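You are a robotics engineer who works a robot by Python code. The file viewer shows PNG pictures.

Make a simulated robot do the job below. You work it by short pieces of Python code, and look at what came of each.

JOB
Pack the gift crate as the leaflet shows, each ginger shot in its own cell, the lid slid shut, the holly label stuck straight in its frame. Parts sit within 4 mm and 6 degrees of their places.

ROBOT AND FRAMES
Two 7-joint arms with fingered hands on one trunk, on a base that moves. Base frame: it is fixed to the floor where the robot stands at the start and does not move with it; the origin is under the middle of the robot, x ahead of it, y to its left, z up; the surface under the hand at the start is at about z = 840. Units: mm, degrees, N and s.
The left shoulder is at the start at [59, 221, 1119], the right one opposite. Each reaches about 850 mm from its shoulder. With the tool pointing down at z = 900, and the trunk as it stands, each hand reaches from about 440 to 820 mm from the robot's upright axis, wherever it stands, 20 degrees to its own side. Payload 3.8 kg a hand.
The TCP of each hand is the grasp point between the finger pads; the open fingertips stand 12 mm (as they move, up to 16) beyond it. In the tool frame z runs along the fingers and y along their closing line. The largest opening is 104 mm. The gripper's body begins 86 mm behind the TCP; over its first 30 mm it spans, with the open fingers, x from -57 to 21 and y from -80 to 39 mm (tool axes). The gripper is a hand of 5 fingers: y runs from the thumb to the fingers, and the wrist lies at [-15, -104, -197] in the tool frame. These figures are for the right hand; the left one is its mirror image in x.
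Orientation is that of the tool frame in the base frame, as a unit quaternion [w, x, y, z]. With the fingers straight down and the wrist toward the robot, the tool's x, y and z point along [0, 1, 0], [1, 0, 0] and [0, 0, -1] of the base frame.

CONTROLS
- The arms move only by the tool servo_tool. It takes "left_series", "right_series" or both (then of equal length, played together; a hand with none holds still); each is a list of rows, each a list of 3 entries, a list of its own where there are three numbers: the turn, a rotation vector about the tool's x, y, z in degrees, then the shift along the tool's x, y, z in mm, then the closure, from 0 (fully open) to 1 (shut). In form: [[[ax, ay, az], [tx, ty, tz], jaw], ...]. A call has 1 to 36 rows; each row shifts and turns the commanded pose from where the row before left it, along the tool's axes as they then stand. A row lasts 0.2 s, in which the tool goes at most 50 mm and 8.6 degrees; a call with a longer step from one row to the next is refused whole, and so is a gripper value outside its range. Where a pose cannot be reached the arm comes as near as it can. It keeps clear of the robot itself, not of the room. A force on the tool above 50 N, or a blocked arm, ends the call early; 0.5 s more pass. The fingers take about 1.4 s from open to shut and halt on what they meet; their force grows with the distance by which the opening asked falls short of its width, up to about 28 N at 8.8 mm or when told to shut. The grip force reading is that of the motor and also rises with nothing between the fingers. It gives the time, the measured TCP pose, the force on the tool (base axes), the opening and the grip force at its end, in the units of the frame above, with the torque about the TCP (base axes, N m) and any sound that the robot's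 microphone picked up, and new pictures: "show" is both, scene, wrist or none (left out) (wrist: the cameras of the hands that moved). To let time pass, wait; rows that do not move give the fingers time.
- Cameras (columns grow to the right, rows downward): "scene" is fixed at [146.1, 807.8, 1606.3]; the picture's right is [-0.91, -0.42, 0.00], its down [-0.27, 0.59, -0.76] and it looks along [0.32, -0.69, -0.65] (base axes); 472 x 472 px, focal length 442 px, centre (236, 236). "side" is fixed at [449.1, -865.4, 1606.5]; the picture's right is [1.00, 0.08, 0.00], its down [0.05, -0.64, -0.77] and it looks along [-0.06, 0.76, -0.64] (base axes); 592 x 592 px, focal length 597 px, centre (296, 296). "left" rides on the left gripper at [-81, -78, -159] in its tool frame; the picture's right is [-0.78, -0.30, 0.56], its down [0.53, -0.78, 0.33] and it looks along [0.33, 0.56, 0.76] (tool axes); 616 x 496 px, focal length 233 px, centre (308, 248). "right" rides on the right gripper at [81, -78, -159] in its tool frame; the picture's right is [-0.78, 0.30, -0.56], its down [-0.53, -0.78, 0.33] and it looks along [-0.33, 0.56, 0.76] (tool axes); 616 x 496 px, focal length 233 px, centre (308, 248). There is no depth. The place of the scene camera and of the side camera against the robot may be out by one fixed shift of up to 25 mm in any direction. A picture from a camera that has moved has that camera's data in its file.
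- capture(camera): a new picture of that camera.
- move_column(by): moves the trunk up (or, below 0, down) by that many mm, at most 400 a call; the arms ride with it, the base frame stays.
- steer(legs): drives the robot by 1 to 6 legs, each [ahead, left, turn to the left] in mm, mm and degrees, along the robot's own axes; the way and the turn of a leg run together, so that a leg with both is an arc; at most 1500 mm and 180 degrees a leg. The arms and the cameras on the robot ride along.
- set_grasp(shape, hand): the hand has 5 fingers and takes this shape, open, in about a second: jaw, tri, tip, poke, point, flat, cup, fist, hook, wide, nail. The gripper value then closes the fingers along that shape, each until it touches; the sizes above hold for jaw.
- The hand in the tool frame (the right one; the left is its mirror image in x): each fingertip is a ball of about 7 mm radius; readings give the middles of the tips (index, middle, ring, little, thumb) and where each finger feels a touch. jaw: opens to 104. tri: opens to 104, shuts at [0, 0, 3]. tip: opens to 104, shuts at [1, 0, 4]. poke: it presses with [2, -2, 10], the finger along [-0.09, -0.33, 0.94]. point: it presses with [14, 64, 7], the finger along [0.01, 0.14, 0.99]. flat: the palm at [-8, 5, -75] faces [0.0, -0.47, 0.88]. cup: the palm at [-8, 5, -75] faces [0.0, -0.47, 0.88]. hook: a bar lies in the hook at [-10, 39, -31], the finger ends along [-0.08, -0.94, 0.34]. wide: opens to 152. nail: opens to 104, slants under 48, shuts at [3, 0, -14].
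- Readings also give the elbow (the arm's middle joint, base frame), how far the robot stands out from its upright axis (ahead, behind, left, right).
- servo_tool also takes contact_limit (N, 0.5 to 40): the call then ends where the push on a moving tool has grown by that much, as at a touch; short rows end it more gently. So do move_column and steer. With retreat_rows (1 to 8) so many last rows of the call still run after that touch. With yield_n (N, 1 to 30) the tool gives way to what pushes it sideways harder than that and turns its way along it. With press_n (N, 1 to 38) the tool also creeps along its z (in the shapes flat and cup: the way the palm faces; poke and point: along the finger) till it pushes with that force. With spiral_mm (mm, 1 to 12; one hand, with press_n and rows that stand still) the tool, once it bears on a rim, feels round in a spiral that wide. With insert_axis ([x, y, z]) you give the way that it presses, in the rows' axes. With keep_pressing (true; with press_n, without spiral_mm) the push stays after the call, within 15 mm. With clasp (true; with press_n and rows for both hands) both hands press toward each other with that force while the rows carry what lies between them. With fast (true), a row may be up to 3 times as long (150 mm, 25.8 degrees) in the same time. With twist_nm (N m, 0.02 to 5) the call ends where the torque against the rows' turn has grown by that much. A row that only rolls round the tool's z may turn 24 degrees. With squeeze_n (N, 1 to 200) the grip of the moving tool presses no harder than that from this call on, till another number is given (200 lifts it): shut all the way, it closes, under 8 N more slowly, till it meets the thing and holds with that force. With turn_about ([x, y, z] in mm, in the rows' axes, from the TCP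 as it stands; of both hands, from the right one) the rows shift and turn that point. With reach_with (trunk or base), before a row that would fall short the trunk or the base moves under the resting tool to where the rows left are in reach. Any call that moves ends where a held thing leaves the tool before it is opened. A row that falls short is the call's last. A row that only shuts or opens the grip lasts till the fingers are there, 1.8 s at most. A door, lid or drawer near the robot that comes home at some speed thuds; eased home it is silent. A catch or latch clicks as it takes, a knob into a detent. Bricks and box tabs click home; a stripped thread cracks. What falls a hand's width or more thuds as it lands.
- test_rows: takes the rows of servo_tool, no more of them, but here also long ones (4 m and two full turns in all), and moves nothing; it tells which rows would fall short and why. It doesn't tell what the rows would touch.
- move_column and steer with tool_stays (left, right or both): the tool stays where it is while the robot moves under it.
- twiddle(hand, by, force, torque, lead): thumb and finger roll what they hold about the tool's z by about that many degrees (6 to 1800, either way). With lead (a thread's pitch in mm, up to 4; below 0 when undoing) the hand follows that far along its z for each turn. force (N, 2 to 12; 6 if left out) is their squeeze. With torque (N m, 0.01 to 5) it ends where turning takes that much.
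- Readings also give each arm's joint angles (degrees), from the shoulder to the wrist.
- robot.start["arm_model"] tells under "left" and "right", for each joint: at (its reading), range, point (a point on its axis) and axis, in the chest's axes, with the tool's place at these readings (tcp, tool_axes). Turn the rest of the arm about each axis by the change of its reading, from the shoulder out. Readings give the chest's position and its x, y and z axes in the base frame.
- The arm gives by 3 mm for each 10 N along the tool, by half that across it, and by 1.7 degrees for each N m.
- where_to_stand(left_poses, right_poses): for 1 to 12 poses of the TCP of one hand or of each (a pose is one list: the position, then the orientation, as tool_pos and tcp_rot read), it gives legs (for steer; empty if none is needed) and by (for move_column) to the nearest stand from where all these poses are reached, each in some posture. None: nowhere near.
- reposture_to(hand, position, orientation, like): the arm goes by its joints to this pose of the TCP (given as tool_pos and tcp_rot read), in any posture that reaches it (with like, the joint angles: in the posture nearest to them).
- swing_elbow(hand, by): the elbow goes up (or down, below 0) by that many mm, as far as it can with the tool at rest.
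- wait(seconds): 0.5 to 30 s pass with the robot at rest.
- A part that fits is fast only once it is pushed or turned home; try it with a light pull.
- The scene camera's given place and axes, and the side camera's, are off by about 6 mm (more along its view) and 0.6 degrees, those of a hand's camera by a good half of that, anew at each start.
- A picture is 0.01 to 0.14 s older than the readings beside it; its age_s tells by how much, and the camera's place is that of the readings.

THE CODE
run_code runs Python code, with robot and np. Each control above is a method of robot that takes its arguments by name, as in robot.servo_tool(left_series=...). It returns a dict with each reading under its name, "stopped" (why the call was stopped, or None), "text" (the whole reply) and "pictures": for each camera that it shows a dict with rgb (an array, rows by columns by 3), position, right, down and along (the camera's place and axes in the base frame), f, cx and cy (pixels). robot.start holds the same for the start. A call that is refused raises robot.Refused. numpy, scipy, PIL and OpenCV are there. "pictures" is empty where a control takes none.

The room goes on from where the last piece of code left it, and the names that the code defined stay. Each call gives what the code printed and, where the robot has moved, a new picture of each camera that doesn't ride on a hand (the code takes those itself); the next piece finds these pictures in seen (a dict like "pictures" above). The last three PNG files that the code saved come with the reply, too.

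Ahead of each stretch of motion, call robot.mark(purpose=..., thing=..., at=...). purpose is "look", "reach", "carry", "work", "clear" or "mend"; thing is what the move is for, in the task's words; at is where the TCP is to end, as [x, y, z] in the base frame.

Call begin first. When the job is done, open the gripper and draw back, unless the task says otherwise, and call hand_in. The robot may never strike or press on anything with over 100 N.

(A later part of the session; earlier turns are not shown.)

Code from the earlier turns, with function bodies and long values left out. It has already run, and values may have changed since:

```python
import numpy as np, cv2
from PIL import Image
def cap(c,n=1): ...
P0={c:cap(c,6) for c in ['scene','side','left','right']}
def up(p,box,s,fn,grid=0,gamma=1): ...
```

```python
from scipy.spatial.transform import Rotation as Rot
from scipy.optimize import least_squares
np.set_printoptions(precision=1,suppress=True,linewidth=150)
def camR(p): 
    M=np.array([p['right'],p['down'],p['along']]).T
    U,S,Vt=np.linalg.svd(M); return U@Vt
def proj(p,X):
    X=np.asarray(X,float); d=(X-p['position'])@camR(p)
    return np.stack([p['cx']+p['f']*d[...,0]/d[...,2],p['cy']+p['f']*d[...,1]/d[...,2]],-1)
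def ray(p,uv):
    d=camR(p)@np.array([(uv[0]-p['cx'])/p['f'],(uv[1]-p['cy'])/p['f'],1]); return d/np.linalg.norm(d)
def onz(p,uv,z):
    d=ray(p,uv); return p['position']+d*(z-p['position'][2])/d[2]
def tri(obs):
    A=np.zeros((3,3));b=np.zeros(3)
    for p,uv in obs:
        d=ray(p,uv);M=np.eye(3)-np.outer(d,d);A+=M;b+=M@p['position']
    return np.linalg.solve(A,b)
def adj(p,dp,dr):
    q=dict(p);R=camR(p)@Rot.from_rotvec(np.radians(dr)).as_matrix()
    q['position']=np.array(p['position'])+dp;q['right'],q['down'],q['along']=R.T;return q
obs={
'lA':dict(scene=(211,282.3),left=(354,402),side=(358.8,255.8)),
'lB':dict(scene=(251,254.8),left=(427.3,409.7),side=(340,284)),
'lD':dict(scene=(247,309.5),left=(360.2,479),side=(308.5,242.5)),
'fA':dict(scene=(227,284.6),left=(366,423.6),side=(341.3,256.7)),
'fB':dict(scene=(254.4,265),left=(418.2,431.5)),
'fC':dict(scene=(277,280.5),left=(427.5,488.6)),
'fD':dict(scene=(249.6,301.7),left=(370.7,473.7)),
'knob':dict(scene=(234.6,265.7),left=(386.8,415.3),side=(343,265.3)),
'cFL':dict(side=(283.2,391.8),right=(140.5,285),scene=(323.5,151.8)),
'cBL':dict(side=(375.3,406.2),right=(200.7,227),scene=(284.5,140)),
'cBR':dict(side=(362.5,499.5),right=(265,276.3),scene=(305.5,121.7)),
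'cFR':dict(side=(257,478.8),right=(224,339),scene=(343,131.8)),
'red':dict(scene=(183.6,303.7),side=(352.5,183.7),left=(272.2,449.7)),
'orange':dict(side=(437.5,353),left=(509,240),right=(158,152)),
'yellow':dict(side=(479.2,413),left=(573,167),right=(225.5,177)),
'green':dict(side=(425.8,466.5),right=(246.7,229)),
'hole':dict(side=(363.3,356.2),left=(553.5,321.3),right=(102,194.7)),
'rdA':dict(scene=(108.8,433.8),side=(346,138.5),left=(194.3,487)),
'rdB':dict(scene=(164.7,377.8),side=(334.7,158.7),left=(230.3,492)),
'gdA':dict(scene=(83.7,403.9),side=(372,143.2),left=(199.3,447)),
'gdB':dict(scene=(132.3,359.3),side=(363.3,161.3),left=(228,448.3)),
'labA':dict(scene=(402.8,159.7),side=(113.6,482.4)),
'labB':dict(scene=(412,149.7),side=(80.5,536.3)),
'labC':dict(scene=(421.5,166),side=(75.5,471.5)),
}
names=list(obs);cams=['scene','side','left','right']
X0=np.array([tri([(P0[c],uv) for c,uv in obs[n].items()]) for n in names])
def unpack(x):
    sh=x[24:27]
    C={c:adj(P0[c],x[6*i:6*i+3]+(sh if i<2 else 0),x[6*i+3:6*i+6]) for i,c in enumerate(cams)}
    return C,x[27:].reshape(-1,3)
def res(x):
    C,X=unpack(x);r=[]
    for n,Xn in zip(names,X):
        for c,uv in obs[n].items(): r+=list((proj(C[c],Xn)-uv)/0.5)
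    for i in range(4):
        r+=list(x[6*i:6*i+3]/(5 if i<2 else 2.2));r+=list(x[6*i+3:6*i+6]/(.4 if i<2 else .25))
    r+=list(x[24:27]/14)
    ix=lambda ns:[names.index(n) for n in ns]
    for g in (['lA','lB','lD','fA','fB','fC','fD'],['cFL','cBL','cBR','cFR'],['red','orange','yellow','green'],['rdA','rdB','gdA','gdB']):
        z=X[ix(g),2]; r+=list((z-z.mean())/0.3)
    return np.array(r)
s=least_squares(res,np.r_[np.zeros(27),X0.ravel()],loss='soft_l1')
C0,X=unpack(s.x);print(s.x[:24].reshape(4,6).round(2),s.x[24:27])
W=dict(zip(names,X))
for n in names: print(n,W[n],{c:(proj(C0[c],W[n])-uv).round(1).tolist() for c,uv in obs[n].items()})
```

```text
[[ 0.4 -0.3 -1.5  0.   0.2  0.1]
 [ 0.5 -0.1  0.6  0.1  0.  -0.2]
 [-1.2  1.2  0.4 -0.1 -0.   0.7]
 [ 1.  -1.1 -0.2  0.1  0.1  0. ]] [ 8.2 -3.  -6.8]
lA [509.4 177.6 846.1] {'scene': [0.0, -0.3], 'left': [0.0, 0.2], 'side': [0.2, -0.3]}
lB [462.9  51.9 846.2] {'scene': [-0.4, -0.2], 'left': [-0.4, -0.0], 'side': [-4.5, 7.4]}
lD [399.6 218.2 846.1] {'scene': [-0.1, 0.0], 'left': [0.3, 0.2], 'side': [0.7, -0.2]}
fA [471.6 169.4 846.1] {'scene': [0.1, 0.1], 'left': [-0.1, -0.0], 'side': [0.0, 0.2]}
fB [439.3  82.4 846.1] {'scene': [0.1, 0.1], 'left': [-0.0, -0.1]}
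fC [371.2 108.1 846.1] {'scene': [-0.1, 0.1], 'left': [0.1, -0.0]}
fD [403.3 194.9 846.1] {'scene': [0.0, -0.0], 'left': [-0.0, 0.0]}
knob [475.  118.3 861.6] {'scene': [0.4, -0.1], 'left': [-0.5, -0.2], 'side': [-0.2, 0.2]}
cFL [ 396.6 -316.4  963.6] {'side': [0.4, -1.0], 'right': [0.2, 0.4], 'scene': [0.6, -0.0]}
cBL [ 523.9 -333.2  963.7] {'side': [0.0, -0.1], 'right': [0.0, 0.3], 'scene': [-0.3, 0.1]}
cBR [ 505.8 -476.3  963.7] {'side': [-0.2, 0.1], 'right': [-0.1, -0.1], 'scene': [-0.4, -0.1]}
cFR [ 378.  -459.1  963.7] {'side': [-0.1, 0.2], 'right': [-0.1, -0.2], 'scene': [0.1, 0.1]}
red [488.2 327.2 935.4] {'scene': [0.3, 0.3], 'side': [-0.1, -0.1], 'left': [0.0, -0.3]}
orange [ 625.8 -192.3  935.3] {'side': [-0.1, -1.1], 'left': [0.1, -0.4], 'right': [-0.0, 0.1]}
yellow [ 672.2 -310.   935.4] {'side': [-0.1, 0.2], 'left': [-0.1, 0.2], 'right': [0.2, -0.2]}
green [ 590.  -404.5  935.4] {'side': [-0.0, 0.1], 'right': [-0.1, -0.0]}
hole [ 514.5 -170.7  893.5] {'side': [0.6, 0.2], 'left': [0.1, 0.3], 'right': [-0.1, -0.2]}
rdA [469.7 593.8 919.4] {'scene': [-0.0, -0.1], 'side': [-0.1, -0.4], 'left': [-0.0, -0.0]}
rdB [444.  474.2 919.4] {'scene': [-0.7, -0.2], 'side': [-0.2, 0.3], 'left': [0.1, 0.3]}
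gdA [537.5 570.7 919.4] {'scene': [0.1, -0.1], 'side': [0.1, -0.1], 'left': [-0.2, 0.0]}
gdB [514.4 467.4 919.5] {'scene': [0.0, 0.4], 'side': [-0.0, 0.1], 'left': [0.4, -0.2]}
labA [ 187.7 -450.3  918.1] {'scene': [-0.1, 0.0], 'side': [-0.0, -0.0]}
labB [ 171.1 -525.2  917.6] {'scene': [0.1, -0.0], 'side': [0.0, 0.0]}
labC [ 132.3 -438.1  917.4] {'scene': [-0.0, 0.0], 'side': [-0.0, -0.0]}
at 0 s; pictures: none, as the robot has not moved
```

```python
S=C0['side'];Sc=C0['scene'];L=C0['left'];Rr=C0['right']
cc=np.mean([W[k] for k in ['cFL','cBL','cBR','cFR']],0)
u=(W['cBL']-W['cFL']+W['cBR']-W['cFR']);v=(W['cFL']-W['cFR']+W['cBL']-W['cBR'])
print(cc,np.linalg.norm(u)/2,np.linalg.norm(v)/2,np.degrees(np.arctan2(u[1],u[0])),np.degrees(np.arctan2(-v[0],v[1])))
yaw=np.radians(-7.5);eu=np.array([np.cos(yaw),np.sin(yaw),0]);ev=np.array([-np.sin(yaw),np.cos(yaw),0])
def loc(X): d=np.array(X)-cc; return np.array([d@eu,d@ev,X[2]])
def onplane(p,uv,n,X0):
    d=ray(p,uv); return p['position']+d*((X0-p['position'])@n)/(d@n)
z45=lambda x,y:(230+x/4.5,330+y/4.5)
print('bottom FR',loc(onplane(S,z45(137,907),ev,W['cFR'])),'BR',loc(onplane(S,z45(567,993),ev,W['cBR'])))
print('bottom FL scene',loc(onplane(Sc,(319,186.5),ev,W['cFL'])))
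for nm,xy in dict(lipL_front_in=(293,310),lipL_front_out=(293,297),lipL_back_in=(617,367),lipR_front_in=(193,658),backwall_in_R=(563,722),wallR_in_front=(123,662)).items():
    print(nm,loc(onz(S,z45(*xy),963.7)))
for vv in [60,62,64]:
  print('v=',vv)
  for nm,xy in dict(ribtopL1=(415,437),ribtopL2=(450,443),slotbot=(430,570),floorFL=(272,537),floorB=(585,580),groove_bot=(270,337),groove_top=(295,327),ledge=(240,332)).items():
    print('  ',nm,loc(onplane(S,z45(*xy),ev,cc+ev*vv)))
z7=lambda x,y:(20+x/7,450+y/7)
for xy in [(388,152),(657,227),(424,605),(142,512)]: print('label',onz(S,z7(*xy),917.7))
for xy in [(610,113),(1125,262),(815,865),(245,680)]: print('disp',onz(S,z7(*xy),915))
for xy in [(1170,480),(345,885)]: print('disp base',onz(S,z7(*xy),841))
print('table edge',[onz(S,uv,841) for uv in [(319.5,132),(290,177),(112,450),(22,588),(533,160),(527,585)]])
print('leaflet',onz(S,(390,279),841),onz(Sc,(59,373),841),onz(S,(487,296),841),onz(S,(497,195),841), tri([(S,(503,88)),(Sc,(0,217))]),tri([(L,(286,249)),(Sc,(147.5,141.5))]))
print('carafe',tri([(S,(460,242)),(Sc,(189,158)),(L,(372,261))]))
print('butter',onz(S,(221,377),850))
print('steel',tri([(S,(387,115)),(Sc,(30,414))]))
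```

```text
[ 451.  -396.3  963.7] 128.64409646693227 144.1263504883713 -7.609756547807526 -7.322664772931418
bottom FR [-64.5 -71.9 839.2] BR [ 65.3 -72.3 841.7]
bottom FL scene [-64.5  72.1 844.6]
lipL_front_in [-45.6  61.1 963.7]
lipL_front_out [-46.7  66.2 963.7]
lipL_back_in [ 54.1  60.2 963.7]
lipR_front_in [-46.2 -64.  963.7]
backwall_in_R [ 54.7 -62.  963.7]
wallR_in_front [-64.4 -69.3 963.7]
v= 60
   ribtopL1 [ -5.9  60.  913.9]
   ribtopL2 [  5.3  60.  914. ]
   slotbot [  1.3  60.  845.5]
   floorFL [-52.4  60.  847.8]
   floorB [ 52.2  60.  855.5]
   groove_bot [-52.6  60.  950.5]
   groove_top [-44.7  60.  957.3]
   ledge [-62.2  60.  950.5]
v= 62
   ribtopL1 [ -6.2  62.  911.3]
   ribtopL2 [  5.1  62.  911.4]
   slotbot [  1.   62.  842.7]
   floorFL [-52.8  62.  844.9]
   floorB [ 52.2  62.  852.7]
   groove_bot [-53.1  62.  948. ]
   groove_top [-45.1  62.  954.8]
   ledge [-62.7  62.  948. ]
v= 64
   ribtopL1 [ -6.4  64.  908.7]
   ribtopL2 [  4.8  64.  908.8]
   slotbot [  0.8  64.  839.8]
   floorFL [-53.3  64.  842.1]
   floorB [ 52.1  64.  849.8]
   groove_bot [-53.5  64.  945.6]
   groove_top [-45.6  64.  952.4]
   ledge [-63.1  64.  945.5]
label [ 132.4 -438.6  917.7]
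label [ 187.9 -450.1  917.7]
label [ 171.3 -525.4  917.7]
label [ 116.  -512.9  917.7]
disp [ 170.2 -425.1  915. ]
disp [ 275.3 -448.4  915. ]
disp [ 250.2 -562.5  915. ]
disp [ 144.6 -539.7  915. ]
disp base [ 275.4 -449.7  841. ]
disp base [ 143.9 -540.1  841. ]
table edge [array([392.6, 796.9, 841. ]), array([330.1, 518. , 841. ]), array([ 137.2, -348.8,  841. ]), array([  90.4, -559. ,  841. ]), array([983.3, 669.7, 841. ]), array([ 720.9, -502.9,  841. ])]
leaflet [573.3 107.9 841. ] [667.3 513.2 841. ] [763.2  69.3 841. ] [852.1 470.7 841. ] [ 792.6  422.8 1122.7] [ 718.5   66.2 1108.4]
carafe [ 666.1  -22.7 1030.4]
butter [ 277.5 -196.4  850. ]
steel [572.4 634.4 968.5]
at 0 s; pictures: none, as the robot has not moved
```

```python
up(P0['scene'],(270,230,472,472),4.5,'a.png',20)
up(P0['side'],(0,0,360,500),2.6,'b.png',20)
AM=robot.start['arm_model']
st=robot.start
def q2R(q): return Rot.from_quat([q[1],q[2],q[3],q[0]]).as_matrix()
def R2q(R): q=Rot.from_matrix(R).as_quat(); return [q[3],q[0],q[1],q[2]]
def rv(v): return Rot.from_rotvec(np.radians(v)).as_matrix()
def Rz(a): return rv([0,0,a])
def down(yaw): return Rz(yaw)@np.array([[0,1,0],[1,0,0],[0,0,-1.]]).T
def rod(a,t):
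    K=np.array([[0,-a[2],a[1]],[a[2],0,-a[0]],[-a[1],a[0],0]]);return np.eye(3)+np.sin(t)*K+(1-np.cos(t))*K@K
def fk(h,q,full=False):
    m=AM[h];R=np.eye(3);t=np.zeros(3);pts=[];axs=[]
    for i in range(7):
        a=np.array(m['axis'][i]);a=a/np.linalg.norm(a);p=np.array(m['point'][i])
        pts.append(R@p+t);axs.append(R@a)
        Ri=rod(a,np.radians(q[i]-m['at'][i]));t=t+R@(p-Ri@p);R=R@Ri
    out=(R@np.array(m['tcp'])+t,R@np.array(m['tool_axes']).T)
    return out+(np.array(pts),np.array(axs)) if full else out
def chest(r): return np.array(r['chest position']),np.array(r['chest axes']).T
c0,Rc0=chest(st)
for h in ['left','right']:
    p,R=fk(h,st[h+'_joint angles']);print(c0+Rc0@p,st[h+'_tool_pos'])
def chest_at(x,y,hd,dz=0):
    b0=np.array([3.4,.8,0]);return Rz(hd)@(c0-b0)+[x,y,dz],Rz(hd)@Rc0
def ik(h,ch,pos,R,q0,it=60,wc=0.05):
    c,Rc=ch;pt=Rc.T@(np.array(pos)-c);Rt=Rc.T@R
    rg=np.array(AM[h]['range']);mid=rg.mean(1);hw=(rg[:,1]-rg[:,0])/2
    q=np.array(q0,float)
    for k in range(it):
        p,Rm,pts,axs=fk(h,q,True)
        e=np.r_[(pt-p)/300,Rot.from_matrix(Rt@Rm.T).as_rotvec()]
        J=np.vstack([np.cross(axs,p-pts).T/300,axs.T])
        Ji=J.T@np.linalg.inv(J@J.T+1e-4*np.eye(6))
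        g=-((q-mid)/hw)**5*(wc*6 if k<it-5 else 0)
        dq=Ji@e+(np.eye(7)-Ji@J)@g
        dq*=min(1,0.4/max(1e-9,np.abs(dq).max()))
        q=np.clip(q+np.degrees(dq),rg[:,0],rg[:,1])
    p,Rm,pts,axs=fk(h,q,True)
    err=np.linalg.norm(pt-p)+3*np.degrees(np.linalg.norm(Rot.from_matrix(Rt@Rm.T).as_rotvec()))
    return q,err,np.minimum(q-rg[:,0],rg[:,1]-q).min(),c+Rc@pts[3]
poses=[('rd pick',[453,517,908],-12),('gd pick',[526,519,908],-12.6),('rd put',[449,-413,910],-7.5),('gd put',[451,-396,910],-97.5),
('red',[488,327,925],-30),('lid',[475,118,853],-20),('yellow',[672,-310,925],-50),('green',[590,-404,925],-50),('orange',[626,-192,925],-50),('cell',[475,-432,935],-55),('lidput',[295,-375,965],-187.5),('lidend',[399,-389,965],-187.5)]
for b in [(-15,-60,-30),(-25,-100,-25),(-40,-140,-15),(0,0,-35)]:
    print(b);q=st['left_joint angles']
    for n,p,y in poses:
        q2,e,m,el=ik('left',chest_at(*b,80),p,down(y),q if 'lid' in n else st['left_joint angles'])
        if e<2:q=q2
        print('  ',n,q2.round(),round(e,1),round(m),el.round())
```

```text
[ 596.8    4.8 1192.7] [595.6, 4.0, 1192.3]
[ 401.  -441.2 1210.3] [401.5, -441.6, 1210.8]
(-15, -60, -30)
   rd pick [-29.  35.  86.  82.  72. -84. -48.] 0.0 31 [ 120.  336. 1023.]
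   gd pick [-22.  46.  79.  70.  69. -80. -48.] 0.0 35 [ 181.  347. 1041.]
   rd put [ 85.   2. -87.  72.  38. -90.  94.] 0.0 25 [ 379.  -57. 1126.]
   gd put [ 72.  16. -64.  75.  71. -63. -20.] 0.0 39 [ 397.   23. 1074.]
   red [-29.  30.  71. 112.  74. -84. -35.] 0.0 31 [ 105.  321. 1007.]
   lid [-26.  19.  35. 136.  35. -72.   2.] 0.0 8 [ 80. 269. 966.]
   yellow [ 75.  19. -53.  55.  51. -61.   6.] 0.0 42 [ 411.   35. 1096.]
   green [ 79.  10. -64.  56.  47. -61.  22.] 0.0 33 [ 396.  -16. 1106.]
   orange [ 60.  45. -48.  90.  54. -65.  14.] 0.0 50 [ 399.  174. 1072.]
   cell [ 79.  11. -72.  75.  44. -67.  37.] 0.0 34 [ 396.  -11. 1102.]
   lidput [ 90.  -2. -81.  60. 114. -96. -94.] 0.0 19 [ 373.  -75. 1154.]
   lidend [  92.  -13.  -73.   25.  102. -109. -115.] 14.4 6 [ 338. -116. 1171.]
(-25, -100, -25)
   rd pick [-24.  45.  79.  71.  72. -82. -52.] 0.0 33 [ 127.  323. 1042.]
   gd pick [-13.  57.  68.  55.  71. -77. -54.] 0.0 38 [ 191.  330. 1070.]
   rd put [ 85.   3. -87.  77.  38. -90.  92.] 0.0 25 [ 370.  -56. 1124.]
   gd put [ 72.  16. -64.  76.  73. -64. -23.] 0.0 39 [ 378.   17. 1074.]
   red [-26.  39.  66. 103.  76. -82. -38.] 0.0 33 [ 103.  309. 1021.]
   lid [-23.  26.  34. 130.  40. -71.  -1.] 0.0 14 [ 75. 256. 972.]
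   yellow [ 76.  17. -54.  52.  54. -60.   1.] 0.0 40 [ 390.   17. 1101.]
   green [ 79.   9. -65.  56.  49. -60.  19.] 0.0 32 [ 379.  -25. 1106.]
   orange [ 62.  42. -48.  87.  57. -65.   7.] 0.0 50 [ 372.  155. 1072.]
   cell [ 78.  11. -72.  78.  46. -66.  34.] 0.0 34 [ 380.  -14. 1099.]
   lidput [ 90.  -1. -83.  65. 115. -96. -95.] 0.0 19 [ 367.  -76. 1155.]
   lidend [  96.  -23.  -70.    2.   95. -112. -131.] 41.0 0 [ 294. -160. 1193.]
(-40, -140, -15)
   rd pick [ -8.  61.  54.  55.  78. -76. -55.] 0.0 39 [ 122.  321. 1079.]
   gd pick [ 43.  69.  12.  23.  74. -72. -65.] 0.0 21 [ 219.  303. 1130.]
   rd put [ 84.  -3. -87.  74.  37. -86.  86.] 0.0 20 [ 330.  -56. 1121.]
   gd put [ 75.   8. -68.  68.  79. -64. -32.] 0.0 31 [ 336.    1. 1086.]
   red [-15.  55.  47.  91.  81. -76. -40.] 0.0 39 [  92.  313. 1055.]
   lid [-15.  48.  19. 120.  48. -62.   7.] 0.0 24 [  78.  289. 1018.]
   yellow [ 85.  -0. -57.  27.  64. -54. -16.] 0.0 23 [ 341.  -40. 1139.]
   green [ 84.  -3. -70.  43.  59. -55.   8.] 0.0 20 [ 333.  -54. 1127.]
   orange [ 68.  30. -52.  75.  60. -64.  -3.] 0.0 51 [ 331.  119. 1076.]
   cell [ 80.   4. -75.  72.  51. -63.  27.] 0.0 27 [ 339.  -22. 1109.]
   lidput [  92.   -8.  -85.   60.  116. -100. -101.] 0.0 15 [ 327.  -82. 1162.]
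   lidend [  93.  -18.  -75.   25.  102. -112. -122.] 40.9 3 [ 301. -123. 1173.]
(0, 0, -35)
   rd pick [-32.  22.  90.  98.  72. -84. -43.] 0.0 31 [ 107.  359. 1006.]
   gd pick [-27.  33.  84.  87.  68. -82. -41.] 0.0 33 [ 167.  376. 1014.]
   rd put [ 85.  -5. -85.  59.  38. -89.  93.] 0.0 18 [ 371.  -57. 1129.]
   gd put [ 74.  13. -64.  68.  69. -61. -17.] 0.0 36 [ 413.   27. 1082.]
   red [-32.  20.  74. 124.  72. -84. -30.] 0.0 20 [104. 348. 995.]
   lid [-29.  15.  30. 142.  25. -72.  10.] 0.0 2 [ 98. 312. 968.]
   yellow [ 76.  18. -53.  53.  48. -60.  11.] 0.0 41 [ 431.   51. 1100.]
   green [ 81.   6. -65.  47.  46. -59.  25.] 0.0 29 [ 405.  -12. 1118.]
   orange [ 61.  44. -49.  91.  50. -66.  21.] 0.0 49 [ 434.  193. 1073.]
   cell [ 81.   6. -73.  66.  44. -66.  39.] 0.0 29 [ 404.  -10. 1112.]
   lidput [ 90. -10. -79.  44. 111. -97. -96.] 0.0 13 [ 357.  -77. 1158.]
   lidend [  96.  -23.  -72.    2.  101. -108. -122.] 36.9 0 [ 304. -114. 1193.]
at 0 s; pictures: a.png, b.png
```

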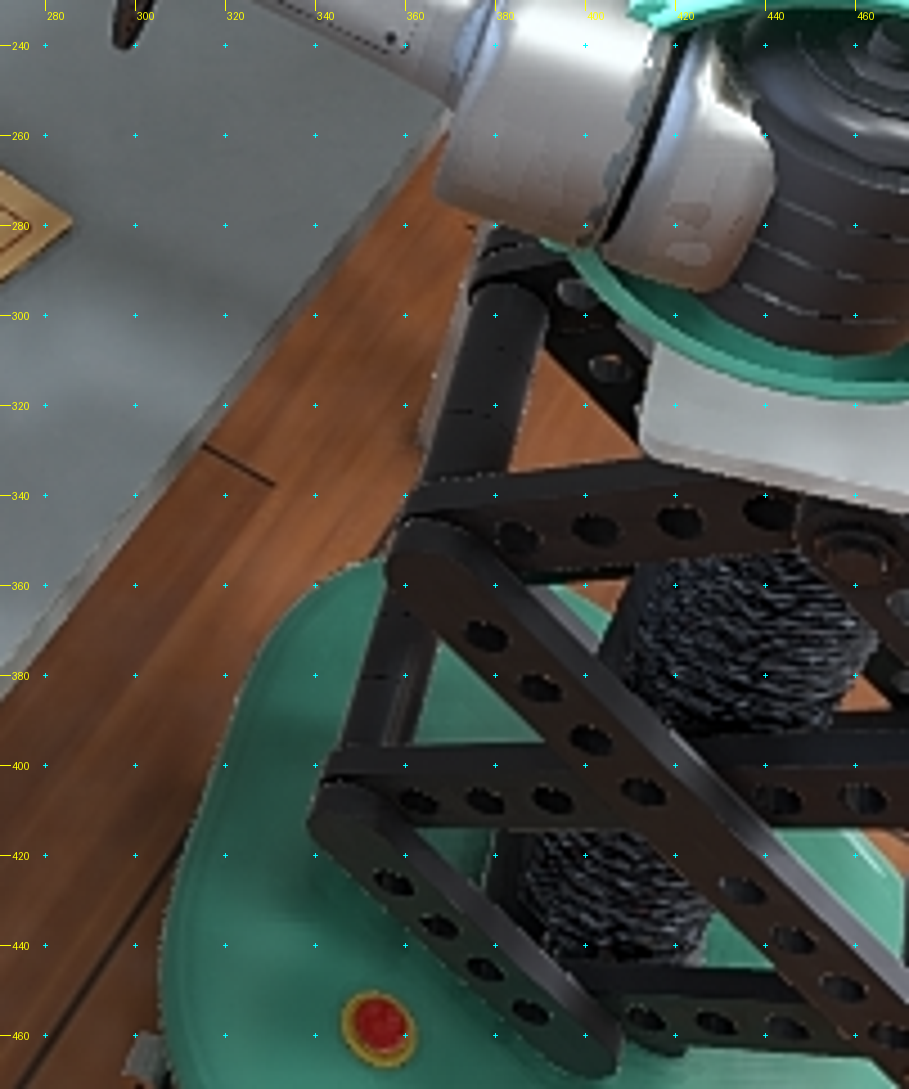

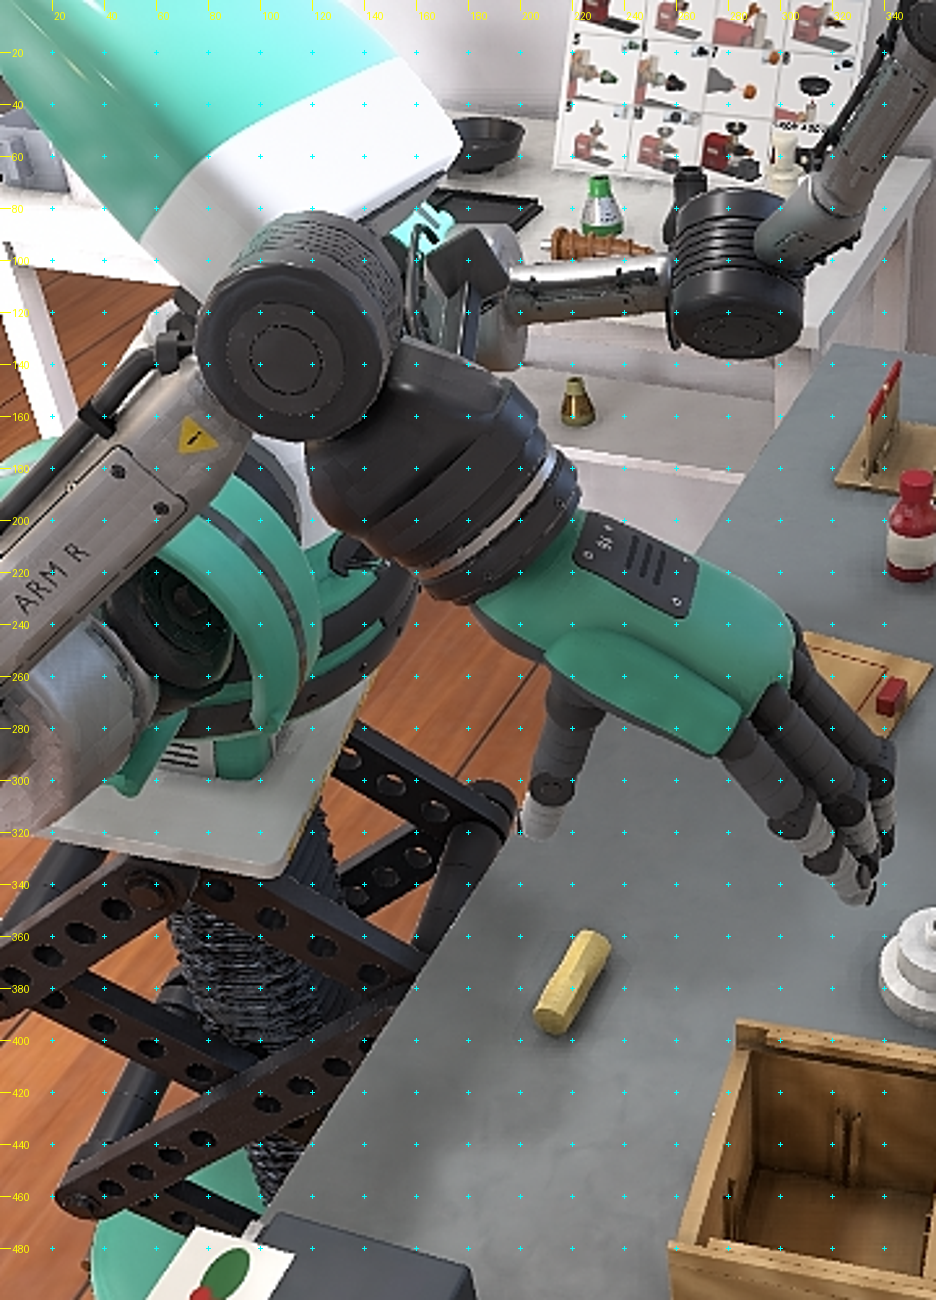

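```python
print('bar +y end',tri([(Sc,(366,353)),(S,(189,310))]))
print('bar -y end',tri([(Sc,(383,292)),(S,(163,378))]))
for z in [880,900,920,940]: print(z,onz(S,(107,336),z),onz(Sc,(412,331),z))
yaw_seq=lambda a,b,n:np.linspace(a,b,n)
for b in [(-15,-60,-30),(-30,-110,-25),(-30,-100,-30)]:
  for dz in [0,80]:
    print(b,dz);ch=chest_at(*b,dz)
    for n,p,y in poses[:5]+poses[6:10]:
        q2,e,m,el=ik('left',ch,p,down(y),st['left_joint angles'])
        print('  ',n,q2.round(),round(e,1),round(m),el.round())
    q=ik('left',ch,[450,-350,1050],down(-50),st['left_joint angles'])[0]
    for p,y in [([450,-200,1050],0),([460,-50,1050],50),([470,50,1000],100),([475,118,950],159.7),([475,118,853],159.7),([475,118,1000],159.7),([420,0,1020],100),([350,-200,1020],40),([295,-375,965],-7.5),([399,-389,965],-7.5)]:
        q,e,m,el=ik('left',ch,p,down(y),q)
        print('   lid',p,y,q.round(),round(e,1),round(m),el.round())
```

```text
112.  74. -84. -35.] 0.0 31 [ 105.  321. 1007.]
   yellow [ 75.  19. -53.  55.  51. -61.   6.] 0.0 42 [ 411.   35. 1096.]
   green [ 79.  10. -64.  56.  47. -61.  22.] 0.0 33 [ 396.  -16. 1106.]
   orange [ 60.  45. -48.  90.  54. -65.  14.] 0.0 50 [ 399.  174. 1072.]
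   cell [ 79.  11. -72.  75.  44. -67.  37.] 0.0 34 [ 396.  -11. 1102.]
   lid [450, -200, 1050] 0 [ 121.   40. -102.  122.   69.  -96.  109.] 0.0 19 [ 425.  133. 1280.]
   lid [460, -50, 1050] 50 [ 134.   53. -116.  127.   87. -111.  147.] 0.0 4 [ 401.  204. 1298.]
   lid [470, 50, 1000] 100 [ 130.   65. -123.  119.   97. -115.  172.] 30.7 0 [ 387.  257. 1256.]
   lid [475, 118, 950] 159.7 [ 113.   82. -112.  106.  110. -112.  172.] 162.1 0 [ 345.  317. 1204.]
   lid [475, 118, 853] 159.7 [  98.   77. -111.  101.  105.  -99.  172.] 145.1 0 [ 362.  299. 1185.]
   lid [475, 118, 1000] 159.7 [ 122.   83. -113.  108.  113. -115.  172.] 180.9 0 [ 342.  319. 1213.]
   lid [420, 0, 1020] 100 [ 153.   42. -146.  123.  119.  -98.  172.] 45.2 0 [ 371.  185. 1367.]
   lid [350, -200, 1020] 40 [ 137.   13. -117.  117.  105.  -96.  160.] 0.0 12 [ 371.   17. 1364.]
   lid [295, -375, 965] -7.5 [ 112.   -4. -105.   98.   69.  -94.  124.] 0.0 19 [ 367.  -81. 1250.]
   lid [399, -389, 965] -7.5 [ 104.    4. -100.   87.   59.  -91.  108.] 0.0 24 [ 394.  -50. 1215.]
(-30, -110, -25) 0
   rd pick [-27.  53.  87.  70.  73. -89. -48.] 0.0 26 [137. 331. 995.]
   gd pick [-15.  65.  74.  53.  71. -84. -51.] 0.0 31 [ 200.  331. 1027.]
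   rd put [102.   6. -94.  82.  56. -89.  95.] 0.0 26 [ 380.  -57. 1127.]
   gd put [ 81.  19. -65.  80.  80. -69. -19.] 0.0 42 [ 392.   15. 1038.]
   red [-29.  47.  74. 102.  82. -89. -33.] 0.0 26 [119. 322. 975.]
   yellow [ 84.  20. -55.  55.  59. -67.   2.] 0.0 43 [ 397.   17. 1058.]
   green [ 87.  12. -65.  60.  56. -67.  19.] 0.0 35 [ 388.  -25. 1066.]
   orange [ 74.  46. -53.  88.  65. -70.   9.] 0.0 45 [ 382.  155. 1038.]
   cell [ 89.  14. -74.  81.  56. -71.  35.] 0.0 37 [ 392.  -16. 1073.]
   lid [450, -200, 1050] 0 [129.  43. -97. 120.  78. -97.  97.] 0.0 18 [ 375.  142. 1229.]
   lid [460, -50, 1050] 50 [ 143.   55. -113.  123.   90. -115.  132.] 1.6 0 [ 341.  206. 1241.]
   lid [470, 50, 1000] 100 [ 148.   62. -131.  114.  102. -115.  167.] 35.7 0 [ 328.  239. 1223.]
   lid [475, 118, 950] 159.7 [ 142.   75. -133.  100.  115. -115.  172.] 145.2 0 [ 310.  279. 1170.]
   lid [475, 118, 853] 159.7 [ 116.   76. -120.   98.  108. -110.  172.] 125.0 0 [ 319.  276. 1132.]
   lid [475, 118, 1000] 159.7 [ 159.   68. -147.   98.  122. -115.  172.] 145.0 0 [ 303.  271. 1211.]
   lid [420, 0, 1020] 100 [ 156.   50. -136.  119.  117. -114.  172.] 15.4 0 [ 323.  203. 1274.]
   lid [350, -200, 1020] 40 [ 146.   21. -112.  119.  108. -102.  149.] 0.0 13 [ 334.   51. 1313.]
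   lid [295, -375, 965] -7.5 [ 126.    1. -101.  106.   80.  -92.  120.] 0.0 23 [ 346.  -66. 1243.]
   lid [399, -389, 965] -7.5 [ 117.    8. -100.   94.   71.  -90.  104.] 0.0 25 [ 374.  -43. 1202.]
(-30, -110, -25) 80
   rd pick [-23.  47.  79.  67.  72. -82. -54.] 0.0 33 [ 132.  317. 1048.]
   gd pick [-11.  60.  66.  49.  72. -77. -56.] 0.0 38 [ 198.  321. 1081.]
   rd put [ 85.   5. -87.  79.  38. -90.  92.] 0.0 25 [ 370.  -56. 1123.]
   gd put [ 71.  18. -64.  77.  74. -64. -24.] 0.0 41 [ 374.   16. 1073.]
   red [-25.  40.  66. 100.  77. -82. -40.] 0.0 33 [ 104.  301. 1024.]
   yellow [ 76.  18. -53.  52.  54. -60.  -1.] 0.0 41 [ 385.   13. 1100.]
   green [ 78.  10. -64.  58.  49. -60.  18.] 0.0 33 [ 376.  -26. 1103.]
   orange [ 61.  43. -47.  87.  58. -64.   6.] 0.0 51 [ 365.  150. 1072.]
   cell [ 77.  13. -71.  79.  46. -67.  34.] 0.0 36 [ 377.  -14. 1096.]
   lid [450, -200, 1050] 0 [118.  45. -99. 124.  66. -94. 103.] 0.0 20 [ 390.  141. 1265.]
   lid [460, -50, 1050] 50 [ 130.   57. -113.  127.   81. -112.  138.] 0.0 3 [ 359.  206. 1280.]
   lid [470, 50, 1000] 100 [ 126.   66. -120.  116.   91. -115.  171.] 14.3 0 [ 344.  243. 1248.]
   lid [475, 118, 950] 159.7 [ 120.   76. -121.   98.  109. -112.  172.] 127.1 0 [ 316.  278. 1217.]
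   lid [475, 118, 853] 159.7 [ 101.   72. -115.   92.  104. -100.  172.] 114.6 0 [ 333.  262. 1188.]
   lid [475, 118, 1000] 159.7 [ 132.   76. -127.  100.  112. -115.  172.] 136.6 0 [ 312.  281. 1234.]
   lid [420, 0, 1020] 100 [ 142.   54. -133.  122.  108. -109.  172.] 35.2 0 [ 349.  202. 1311.]
   lid [350, -200, 1020] 40 [ 136.   18. -116.  122.  100.  -97.  157.] 0.0 15 [ 358.   26. 1357.]
   lid [295, -375, 965] -7.5 [ 113.    0. -105.  106.   67.  -93.  124.] 0.0 22 [ 362.  -80. 1256.]
   lid [399, -389, 965] -7.5 [ 104.    8. -100.   94.   58.  -90.  106.] 0.0 25 [ 384.  -48. 1216.]
(-30, -100, -30) 0
   rd pick [-32.  48.  95.  71.  72. -91. -49.] 0.0 24 [145. 326. 990.]
   gd pick [-21.  60.  87.  55.  67. -88. -52.] 0.0 27 [ 211.  325. 1016.]
   rd put [103.  11. -95.  85.  56. -90.  98.] 0.0 25 [ 396.  -60. 1131.]
   gd put [ 79.  25. -63.  84.  79. -69. -16.] 0.0 46 [ 406.   18. 1034.]
   red [-32.  42.  81. 104.  82. -91. -34.] 0.0 24 [125. 314. 968.]
   yellow [ 81.  27. -53.  61.  58. -68.   5.] 0.0 47 [ 412.   28. 1050.]
   green [ 85.  18. -63.  66.  54. -69.  22.] 0.0 41 [ 404.  -19. 1057.]
   orange [ 70.  53. -49.  93.  65. -70.  12.] 0.0 45 [ 393.  162. 1039.]
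   cell [ 88.  20. -72.  84.  55. -72.  38.] 0.0 43 [ 408.  -15. 1069.]
   lid [450, -200, 1050] 0 [130.  48. -98. 122.  78. -99.  99.] 0.0 16 [ 392.  140. 1224.]
   lid [460, -50, 1050] 50 [ 147.   60. -117.  126.   91. -115.  134.] 16.7 0 [ 357.  208. 1235.]
   lid [470, 50, 1000] 100 [ 148.   70. -129.  117.  100. -115.  170.] 74.5 0 [ 345.  246. 1197.]
   lid [475, 118, 950] 159.7 [ 120.   86. -104.  105.  109. -115.  172.] 196.0 0 [ 318.  288. 1130.]
   lid [475, 118, 853] 159.7 [  98.   85.  -98.  102.  105. -113.  172.] 134.5 0 [ 320.  286. 1113.]
   lid [475, 118, 1000] 159.7 [ 137.   83. -113.  105.  113. -115.  172.] 236.3 0 [ 322.  282. 1148.]
   lid [420, 0, 1020] 100 [ 161.   55. -141.  122.  118. -115.  172.] 27.7 0 [ 337.  209. 1267.]
   lid [350, -200, 1020] 40 [ 146.   24. -114.  121.  110. -103.  152.] 0.0 12 [ 350.   47. 1312.]
   lid [295, -375, 965] -7.5 [ 127.    5. -103.  107.   81.  -92.  122.] 0.0 23 [ 357.  -73. 1245.]
   lid [399, -389, 965] -7.5 [ 118.   12. -101.   97.   71.  -91.  106.] 0.0 24 [ 388.  -47. 1204.]
(-30, -100, -30) 80
   rd pick [-27.  43.  87.  68.  71. -84. -55.] 0.0 31 [ 140.  311. 1043.]
   gd pick [-18.  55.  78.  51.  68. -79. -57.] 0.0 36 [ 206.  315. 1071.]
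   rd put [ 85.  10. -87.  82.  38. -91.  94.] 0.0 24 [ 386.  -58. 1124.]
   gd put [ 69.  23. -61.  82.  72. -65. -21.] 0.0 46 [ 388.   19. 1067.]
   red [-28.  35.  73. 102.  76. -84. -41.] 0.0 31 [ 109.  292. 1017.]
   yellow [ 72.  25. -50.  59.  52. -62.   3.] 0.0 48 [ 399.   25. 1090.]
   green [ 75.  17. -60.  63.  46. -63.  20.] 0.0 40 [ 390.  -20. 1093.]
   orange [ 57.  49. -43.  91.  58. -64.   9.] 0.0 51 [ 376.  159. 1074.]
   cell [ 75.  18. -68.  83.  44. -69.  36.] 0.0 41 [ 391.  -13. 1090.]
   lid [450, -200, 1050] 0 [ 118.   50. -100.  127.   66.  -97.  105.] 0.0 17 [ 406.  138. 1261.]
   lid [460, -50, 1050] 50 [ 129.   63. -112.  130.   80. -115.  140.] 0.0 0 [ 375.  208. 1266.]
   lid [470, 50, 1000] 100 [ 124.   74. -116.  120.   90. -115.  172.] 40.9 0 [ 354.  249. 1230.]
   lid [475, 118, 950] 159.7 [ 101.   86.  -99.  103.  106. -115.  172.] 138.0 0 [ 318.  287. 1196.]
   lid [475, 118, 853] 159.7 [  88.   81. -101.   97.  101. -102.  172.] 121.9 0 [ 335.  271. 1178.]
   lid [475, 118, 1000] 159.7 [ 108.   86.  -97.  105.  107. -115.  172.] 171.9 0 [ 316.  289. 1203.]
   lid [420, 0, 1020] 100 [ 141.   62. -131.  125.  106. -114.  172.] 48.7 0 [ 366.  212. 1287.]
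   lid [350, -200, 1020] 40 [ 137.   22. -118.  124.  101.  -97.  160.] 0.0 12 [ 373.   20. 1357.]
   lid [295, -375, 965] -7.5 [ 113.    4. -106.  107.   68.  -93.  127.] 0.0 22 [ 373.  -89. 1260.]
   lid [399, -389, 965] -7.5 [ 105.   12. -101.   97.   58.  -91.  109.] 0.0 24 [ 398.  -52. 1220.]
at 0 s; pictures: none, as the robot has not moved
```

```python
print('bar +y end',tri([(Sc,(366,353)),(S,(189,310))]))
print('bar -y end',tri([(Sc,(383,292)),(S,(163,378))]))
for z in [880,900,920,940]: print(z,onz(S,(107,336),z),onz(Sc,(412,331),z))
from scipy.spatial.transform import Slerp
last=dict(robot.start)
CMD={h:(np.array(last[h+'_tool_pos']),q2R(last[h+'_tcp_rot'])) for h in ['left','right']}
JAW={'left':0.,'right':0.}
def meas(h,r=None):
    r=r or last; return np.array(r[h+'_tool_pos']),q2R(r[h+'_tcp_rot'])
def path(p0,R0,j0,wps,step=40,rot=7.5,blend=0.0,ease=True):
    """wps: list of (pos,R,jaw). Returns absolute poses, one per row; corners rounded by blend (fraction)."""
    K=[(np.array(p0,float),R0,j0)]+[(np.array(p,float),R,j) for p,R,j in wps]
    T=[0]
    for a,b in zip(K[:-1],K[1:]):
        T.append(T[-1]+max(np.linalg.norm(b[0]-a[0])/step,np.degrees(Rot.from_matrix(a[1].T@b[1]).magnitude())/rot,abs(b[2]-a[2])*4,1e-3))
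    T=np.array(T);sl=Slerp(T,Rot.from_matrix([k[1] for k in K]));PP=np.array([k[0] for k in K]);JJ=[k[2] for k in K]
    f=lambda t:np.array([np.interp(t,T,PP[:,i]) for i in range(3)])
    n=int(np.ceil(T[-1]))
    if ease and n>=3:
        w=np.r_[.5,np.ones(n-1),.5]
    else: w=np.ones(n)
    ts=np.cumsum(w)/w.sum()*T[-1];out=[]
    for t in ts:
        t=min(t,T[-1]);b=min(blend,t,T[-1]-t)
        p=np.mean([f(x) for x in np.linspace(t-b,t+b,9)],0)
        out.append((p,sl(t).as_matrix(),float(np.interp(t,T,JJ))))
    return out
def torows(p0,R0,poses):
    rows=[]
    for p,R,j in poses:
        rows.append([np.degrees(Rot.from_matrix(R0.T@R).as_rotvec()).tolist(),(R0.T@(p-p0)).tolist(),float(np.clip(j,0,1))]);p0,R0=p,R
    return rows
def rep(r,hs=('left',)):
    print('t',r['time_s'],'stopped',r['stopped'],{k:r[k] for k in r if 'sound' in k or 'heard' in k})
    for h in hs:
        p,R=meas(h,r)
        print(h,p,'yaw %.1f'%np.degrees(np.arctan2(R[1,1],R[0,1])),'z',(R[:,2]*100).round(1),'F',r[h+'_wrist_force'],'M',r[h+'_moment'],'w',r[h+'_width'],'g',r[h+'_grasp_force'],'q',np.round(r[h+'_joint angles']),'el',r[h+'_elbow'])
def plan(h,wps,**k):
    p0,R0=meas(h);return torows(p0,R0,path(p0,R0,JAW[h],wps,**k))
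def test(h,rows): print(robot.test_rows(**{h+'_series':rows})['text'])
def run(h,rows,quiet=False,**k):
    global last
    r=robot.servo_tool(**{h+'_series':rows},**k);last=r;JAW[h]=rows[-1][2]
    if not quiet: rep(r,(h,))
    return r
rows=plan('left',[([500,380,1100],down(-10),.3),([453,517,1000],down(-12),.6)],blend=1.5)
print(len(rows));test('left',rows)
```

```text
bar +y end [135.9 118.7 714.7]
bar -y end [133.8 -90.9 718.6]
880 [  70.  -145.2  880. ] [ 66.1 155.9 880. ]
900 [  80.8 -165.3  900. ] [ 68.6 173.9 900. ]
920 [  91.5 -185.4  920. ] [ 71. 192. 920.]
940 [ 102.3 -205.5  940. ] [ 73.5 210.1 940. ]
16
every row is in reach
left fingertips at the last pose, as now bent (base frame): [[509.0, 500.0, 997.0], [514.0, 516.0, 996.0], [518.0, 533.0, 1000.0], [518.0, 548.0, 1019.0], [396.0, 530.0, 997.0]]
at 0 s; pictures: scene, side
```

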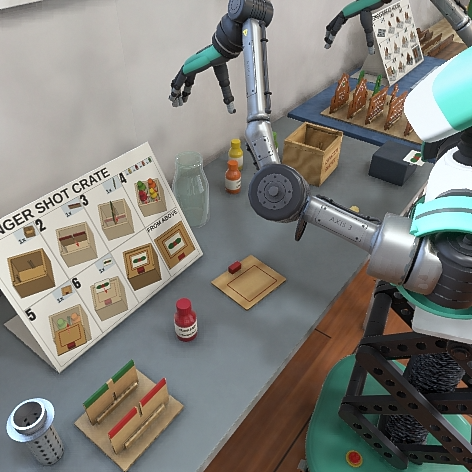

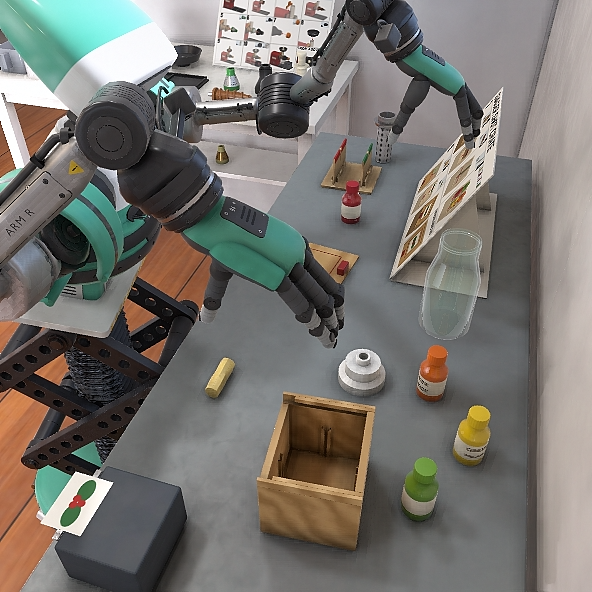

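```python
robot.mark(purpose='reach',thing='red divider',at=[453,517,965])
last=robot.move_column(by=70);rep(last,('left','right'));print(last['chest position'],last['chest axes'])
last=robot.set_grasp(shape='tri',hand='left');print(last['left_fingertips'])
rows=plan('left',[([470,440,1080],down(-10),.4),([453,517,965],down(-12),.6)],blend=1.5)
test('left',rows)
r=run('left',rows);print(r['text'])
PL=cap('left',4);up(PL,None,2,'a.png',20)
```

```text
t 1.4 stopped None {}
left [ 595.9    3.7 1260.9] yaw 0.0 z [  -0.1    0.1 -100. ] F [-0.6, -0.8, 0.7] M [-0.01, 0.0, -0.01] w 104.0 g 0.0 q [  95.   -7.  -29.   62.   20. -111.   30.] el [322.9, 170.6, 1216.6]
right [ 401.3 -441.5 1277.9] yaw -0.0 z [  -0.4   -0.1 -100. ] F [0.1, 0.8, -0.4] M [-0.04, 0.0, -0.01] w 103.6 g 0.1 q [ 26. 105.  16.  99. 105. -88.  13.] el [29.6, -500.2, 1286.2]
[-3.7, -0.9, 1197.0] [[0.9957, 0.0, -0.0922], [0.0, 1.0, 0.0003], [0.0922, -0.0003, 0.9957]]
[[-8.2, 58.2, 3.8], [8.8, 58.9, 4.2], [25.2, -7.1, -52.5], [36.1, -8.7, -56.0], [0.3, -59.0, 2.0]]
every row is in reach
left fingertips at the last pose, as now bent (base frame): [[507.0, 496.0, 962.0], [512.0, 513.0, 961.0], [450.0, 542.0, 1018.0], [451.0, 553.0, 1021.0], [394.0, 528.0, 963.0]]
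t 6.4 stopped None {}
left [451.  517.1 962.5] yaw -11.6 z [  -0.    -0.3 -100. ] F [0.3, 0.2, 0.4] M [0.03, 0.0, 0.01] w 39.2 g 0.0 q [ 42. 101. -50.  96. 111. -41. -21.] el [35.4, 510.6, 1233.0]
time_s: 6.4
left_tool_pos: [451.0, 517.1, 962.5]
left_tcp_rot: [0.001, 0.775, 0.632, -0.001]
left_wrist_force: [0.3, 0.2, 0.4]
left_moment: [0.03, 0.0, 0.01]
left_width: 39.2
left_grasp_force: 0.0
left_shape: tri
left_fingertips: [[-8.6, 27.8, 3.8], [8.7, 28.6, 4.5], [24.9, -6.4, -55.1], [37.4, -8.5, -61.7], [-0.3, -29.4, 3.0]]
left_joint angles: [41.8, 100.9, -49.5, 96.0, 110.6, -41.3, -20.9]
left_elbow: [35.4, 510.6, 1233.0]
right_tool_pos: [399.8, -442.9, 1281.8]
right_tcp_rot: [-0.001, 0.707, 0.707, -0.002]
right_wrist_force: [-0.1, 0.0, -0.5]
right_moment: [-0.01, -0.04, -0.02]
right_width: 103.6
right_grasp_force: 0.2
right_shape: jaw
right_fingertips: [[5.6, 58.0, 2.9], [-11.2, 58.8, 4.2], [-27.1, 59.4, 0.9], [-43.0, 57.4, -19.1], [0.2, -58.3, 1.9]]
right_joint angles: [26.0, 105.9, 16.7, 98.3, 105.1, -87.8, 12.5]
right_elbow: [29.6, -500.2, 1286.2]
left joints allow a turn about the tool's z of: [100.0, -190.0]
trunk travel left (down, up): [-270.0, 186.0]
robot x, y, heading: [3.4, 0.8, -0.0]
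stands out: [517.0, 316.0, 601.0, 566.0]
chest position: [-2.4, 1.9, 1197.8]
chest axes: [[0.9956, 0.0001, -0.0936], [0.0, 1.0, 0.0002], [0.0936, -0.0002, 0.9956]]
at 6 s; pictures: scene, side, a.png
```

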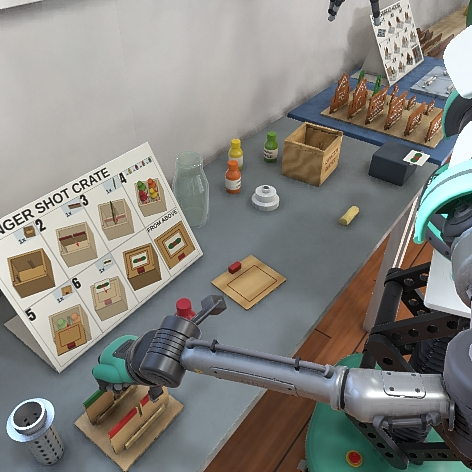

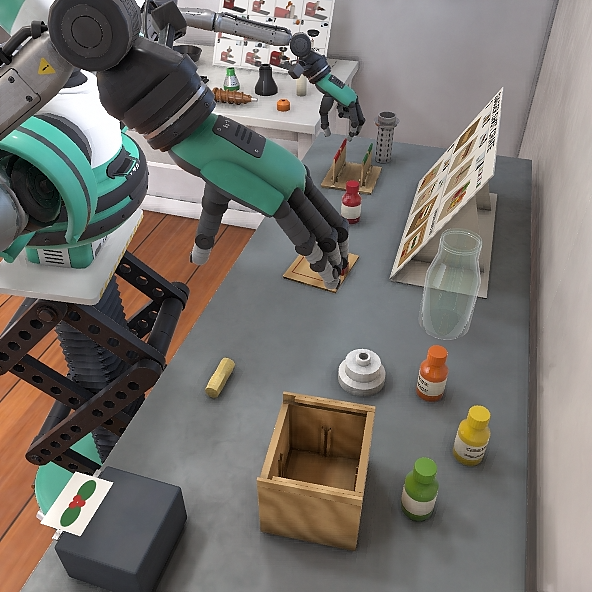

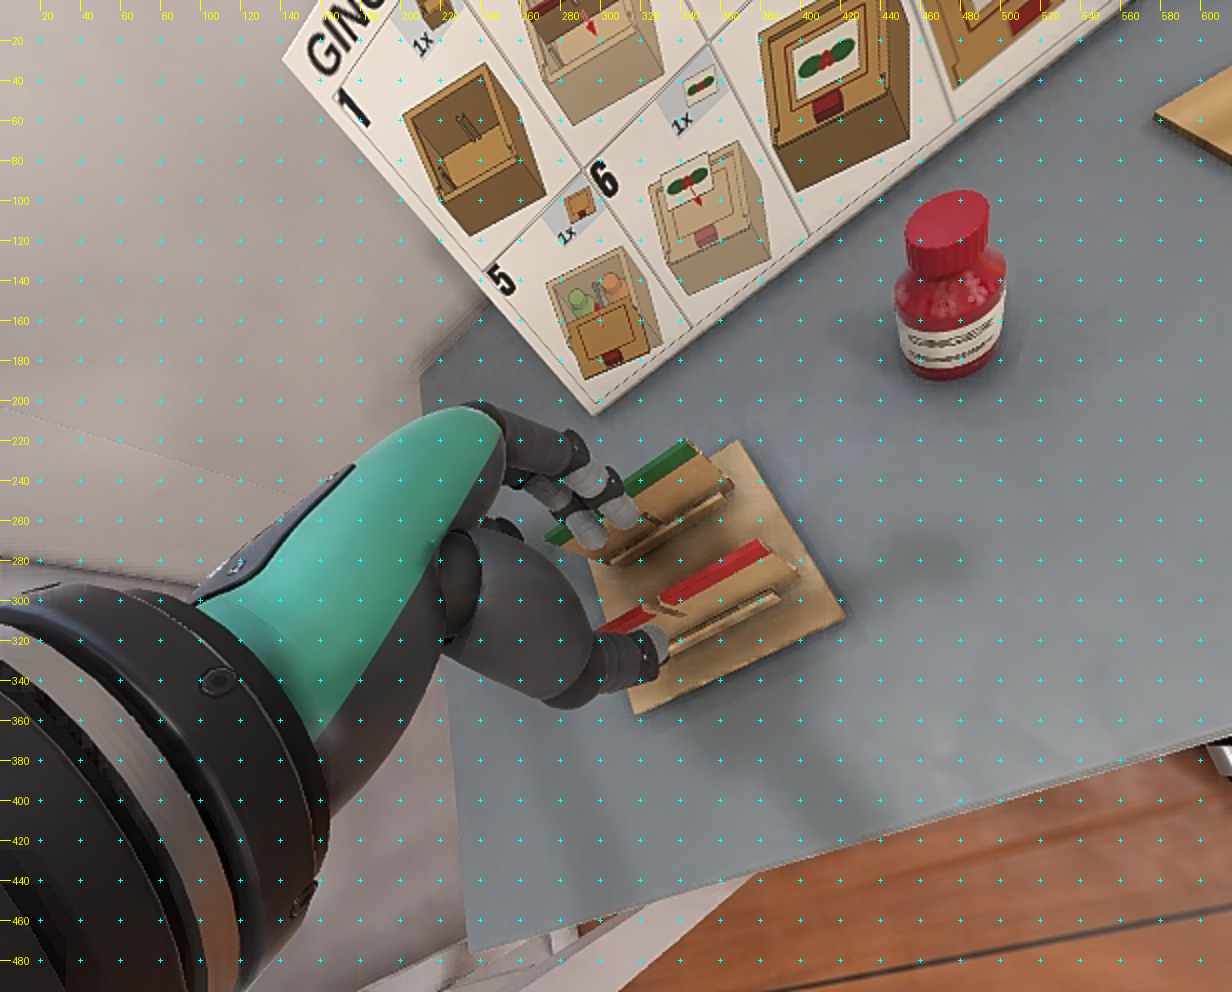

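```python
PL1=PL;R1=dict(last)
up(PL,(265,205,435,365),7,'a.png',10)
up(PL,(430,0,616,200),6,'b.png',10)
up(PL,(180,0,480,210),4.5,'c.png')
Lc=adj(PL,s.x[12:15],s.x[15:18])
for n in ['rdA','rdB','gdA','gdB','red','lA','fA']: print(n,proj(PL,W[n]),proj(Lc,W[n]))
p,R=meas('left')
for t in last['left_fingertips']: print(proj(Lc,p+R@t))
print((PL['position']-p)@R, camR(PL).T@R)
```

```text
rdA [275.8 330.7] [277.4 328.7]
rdB [374.8 275.8] [375.5 272.7]
gdA [268.6 272. ] [269.4 270.5]
gdB [339.3 224.7] [339.4 222.4]
red [469.7 118.3] [468.4 114.3]
lA [575.5  63. ] [573.6  58.1]
fA [629.8  62.4] [627.7  56.7]
[313.3 257.3]
[298.9 266.8]
[242.8 298.6]
[222.7 308.7]
[328.  322.1]
[ -80.2  -78.5 -160.3] [[-0.8 -0.3  0.6]
 [ 0.5 -0.8  0.3]
 [ 0.3  0.6  0.8]]
at 6 s; pictures: a.png, b.png, c.png
```

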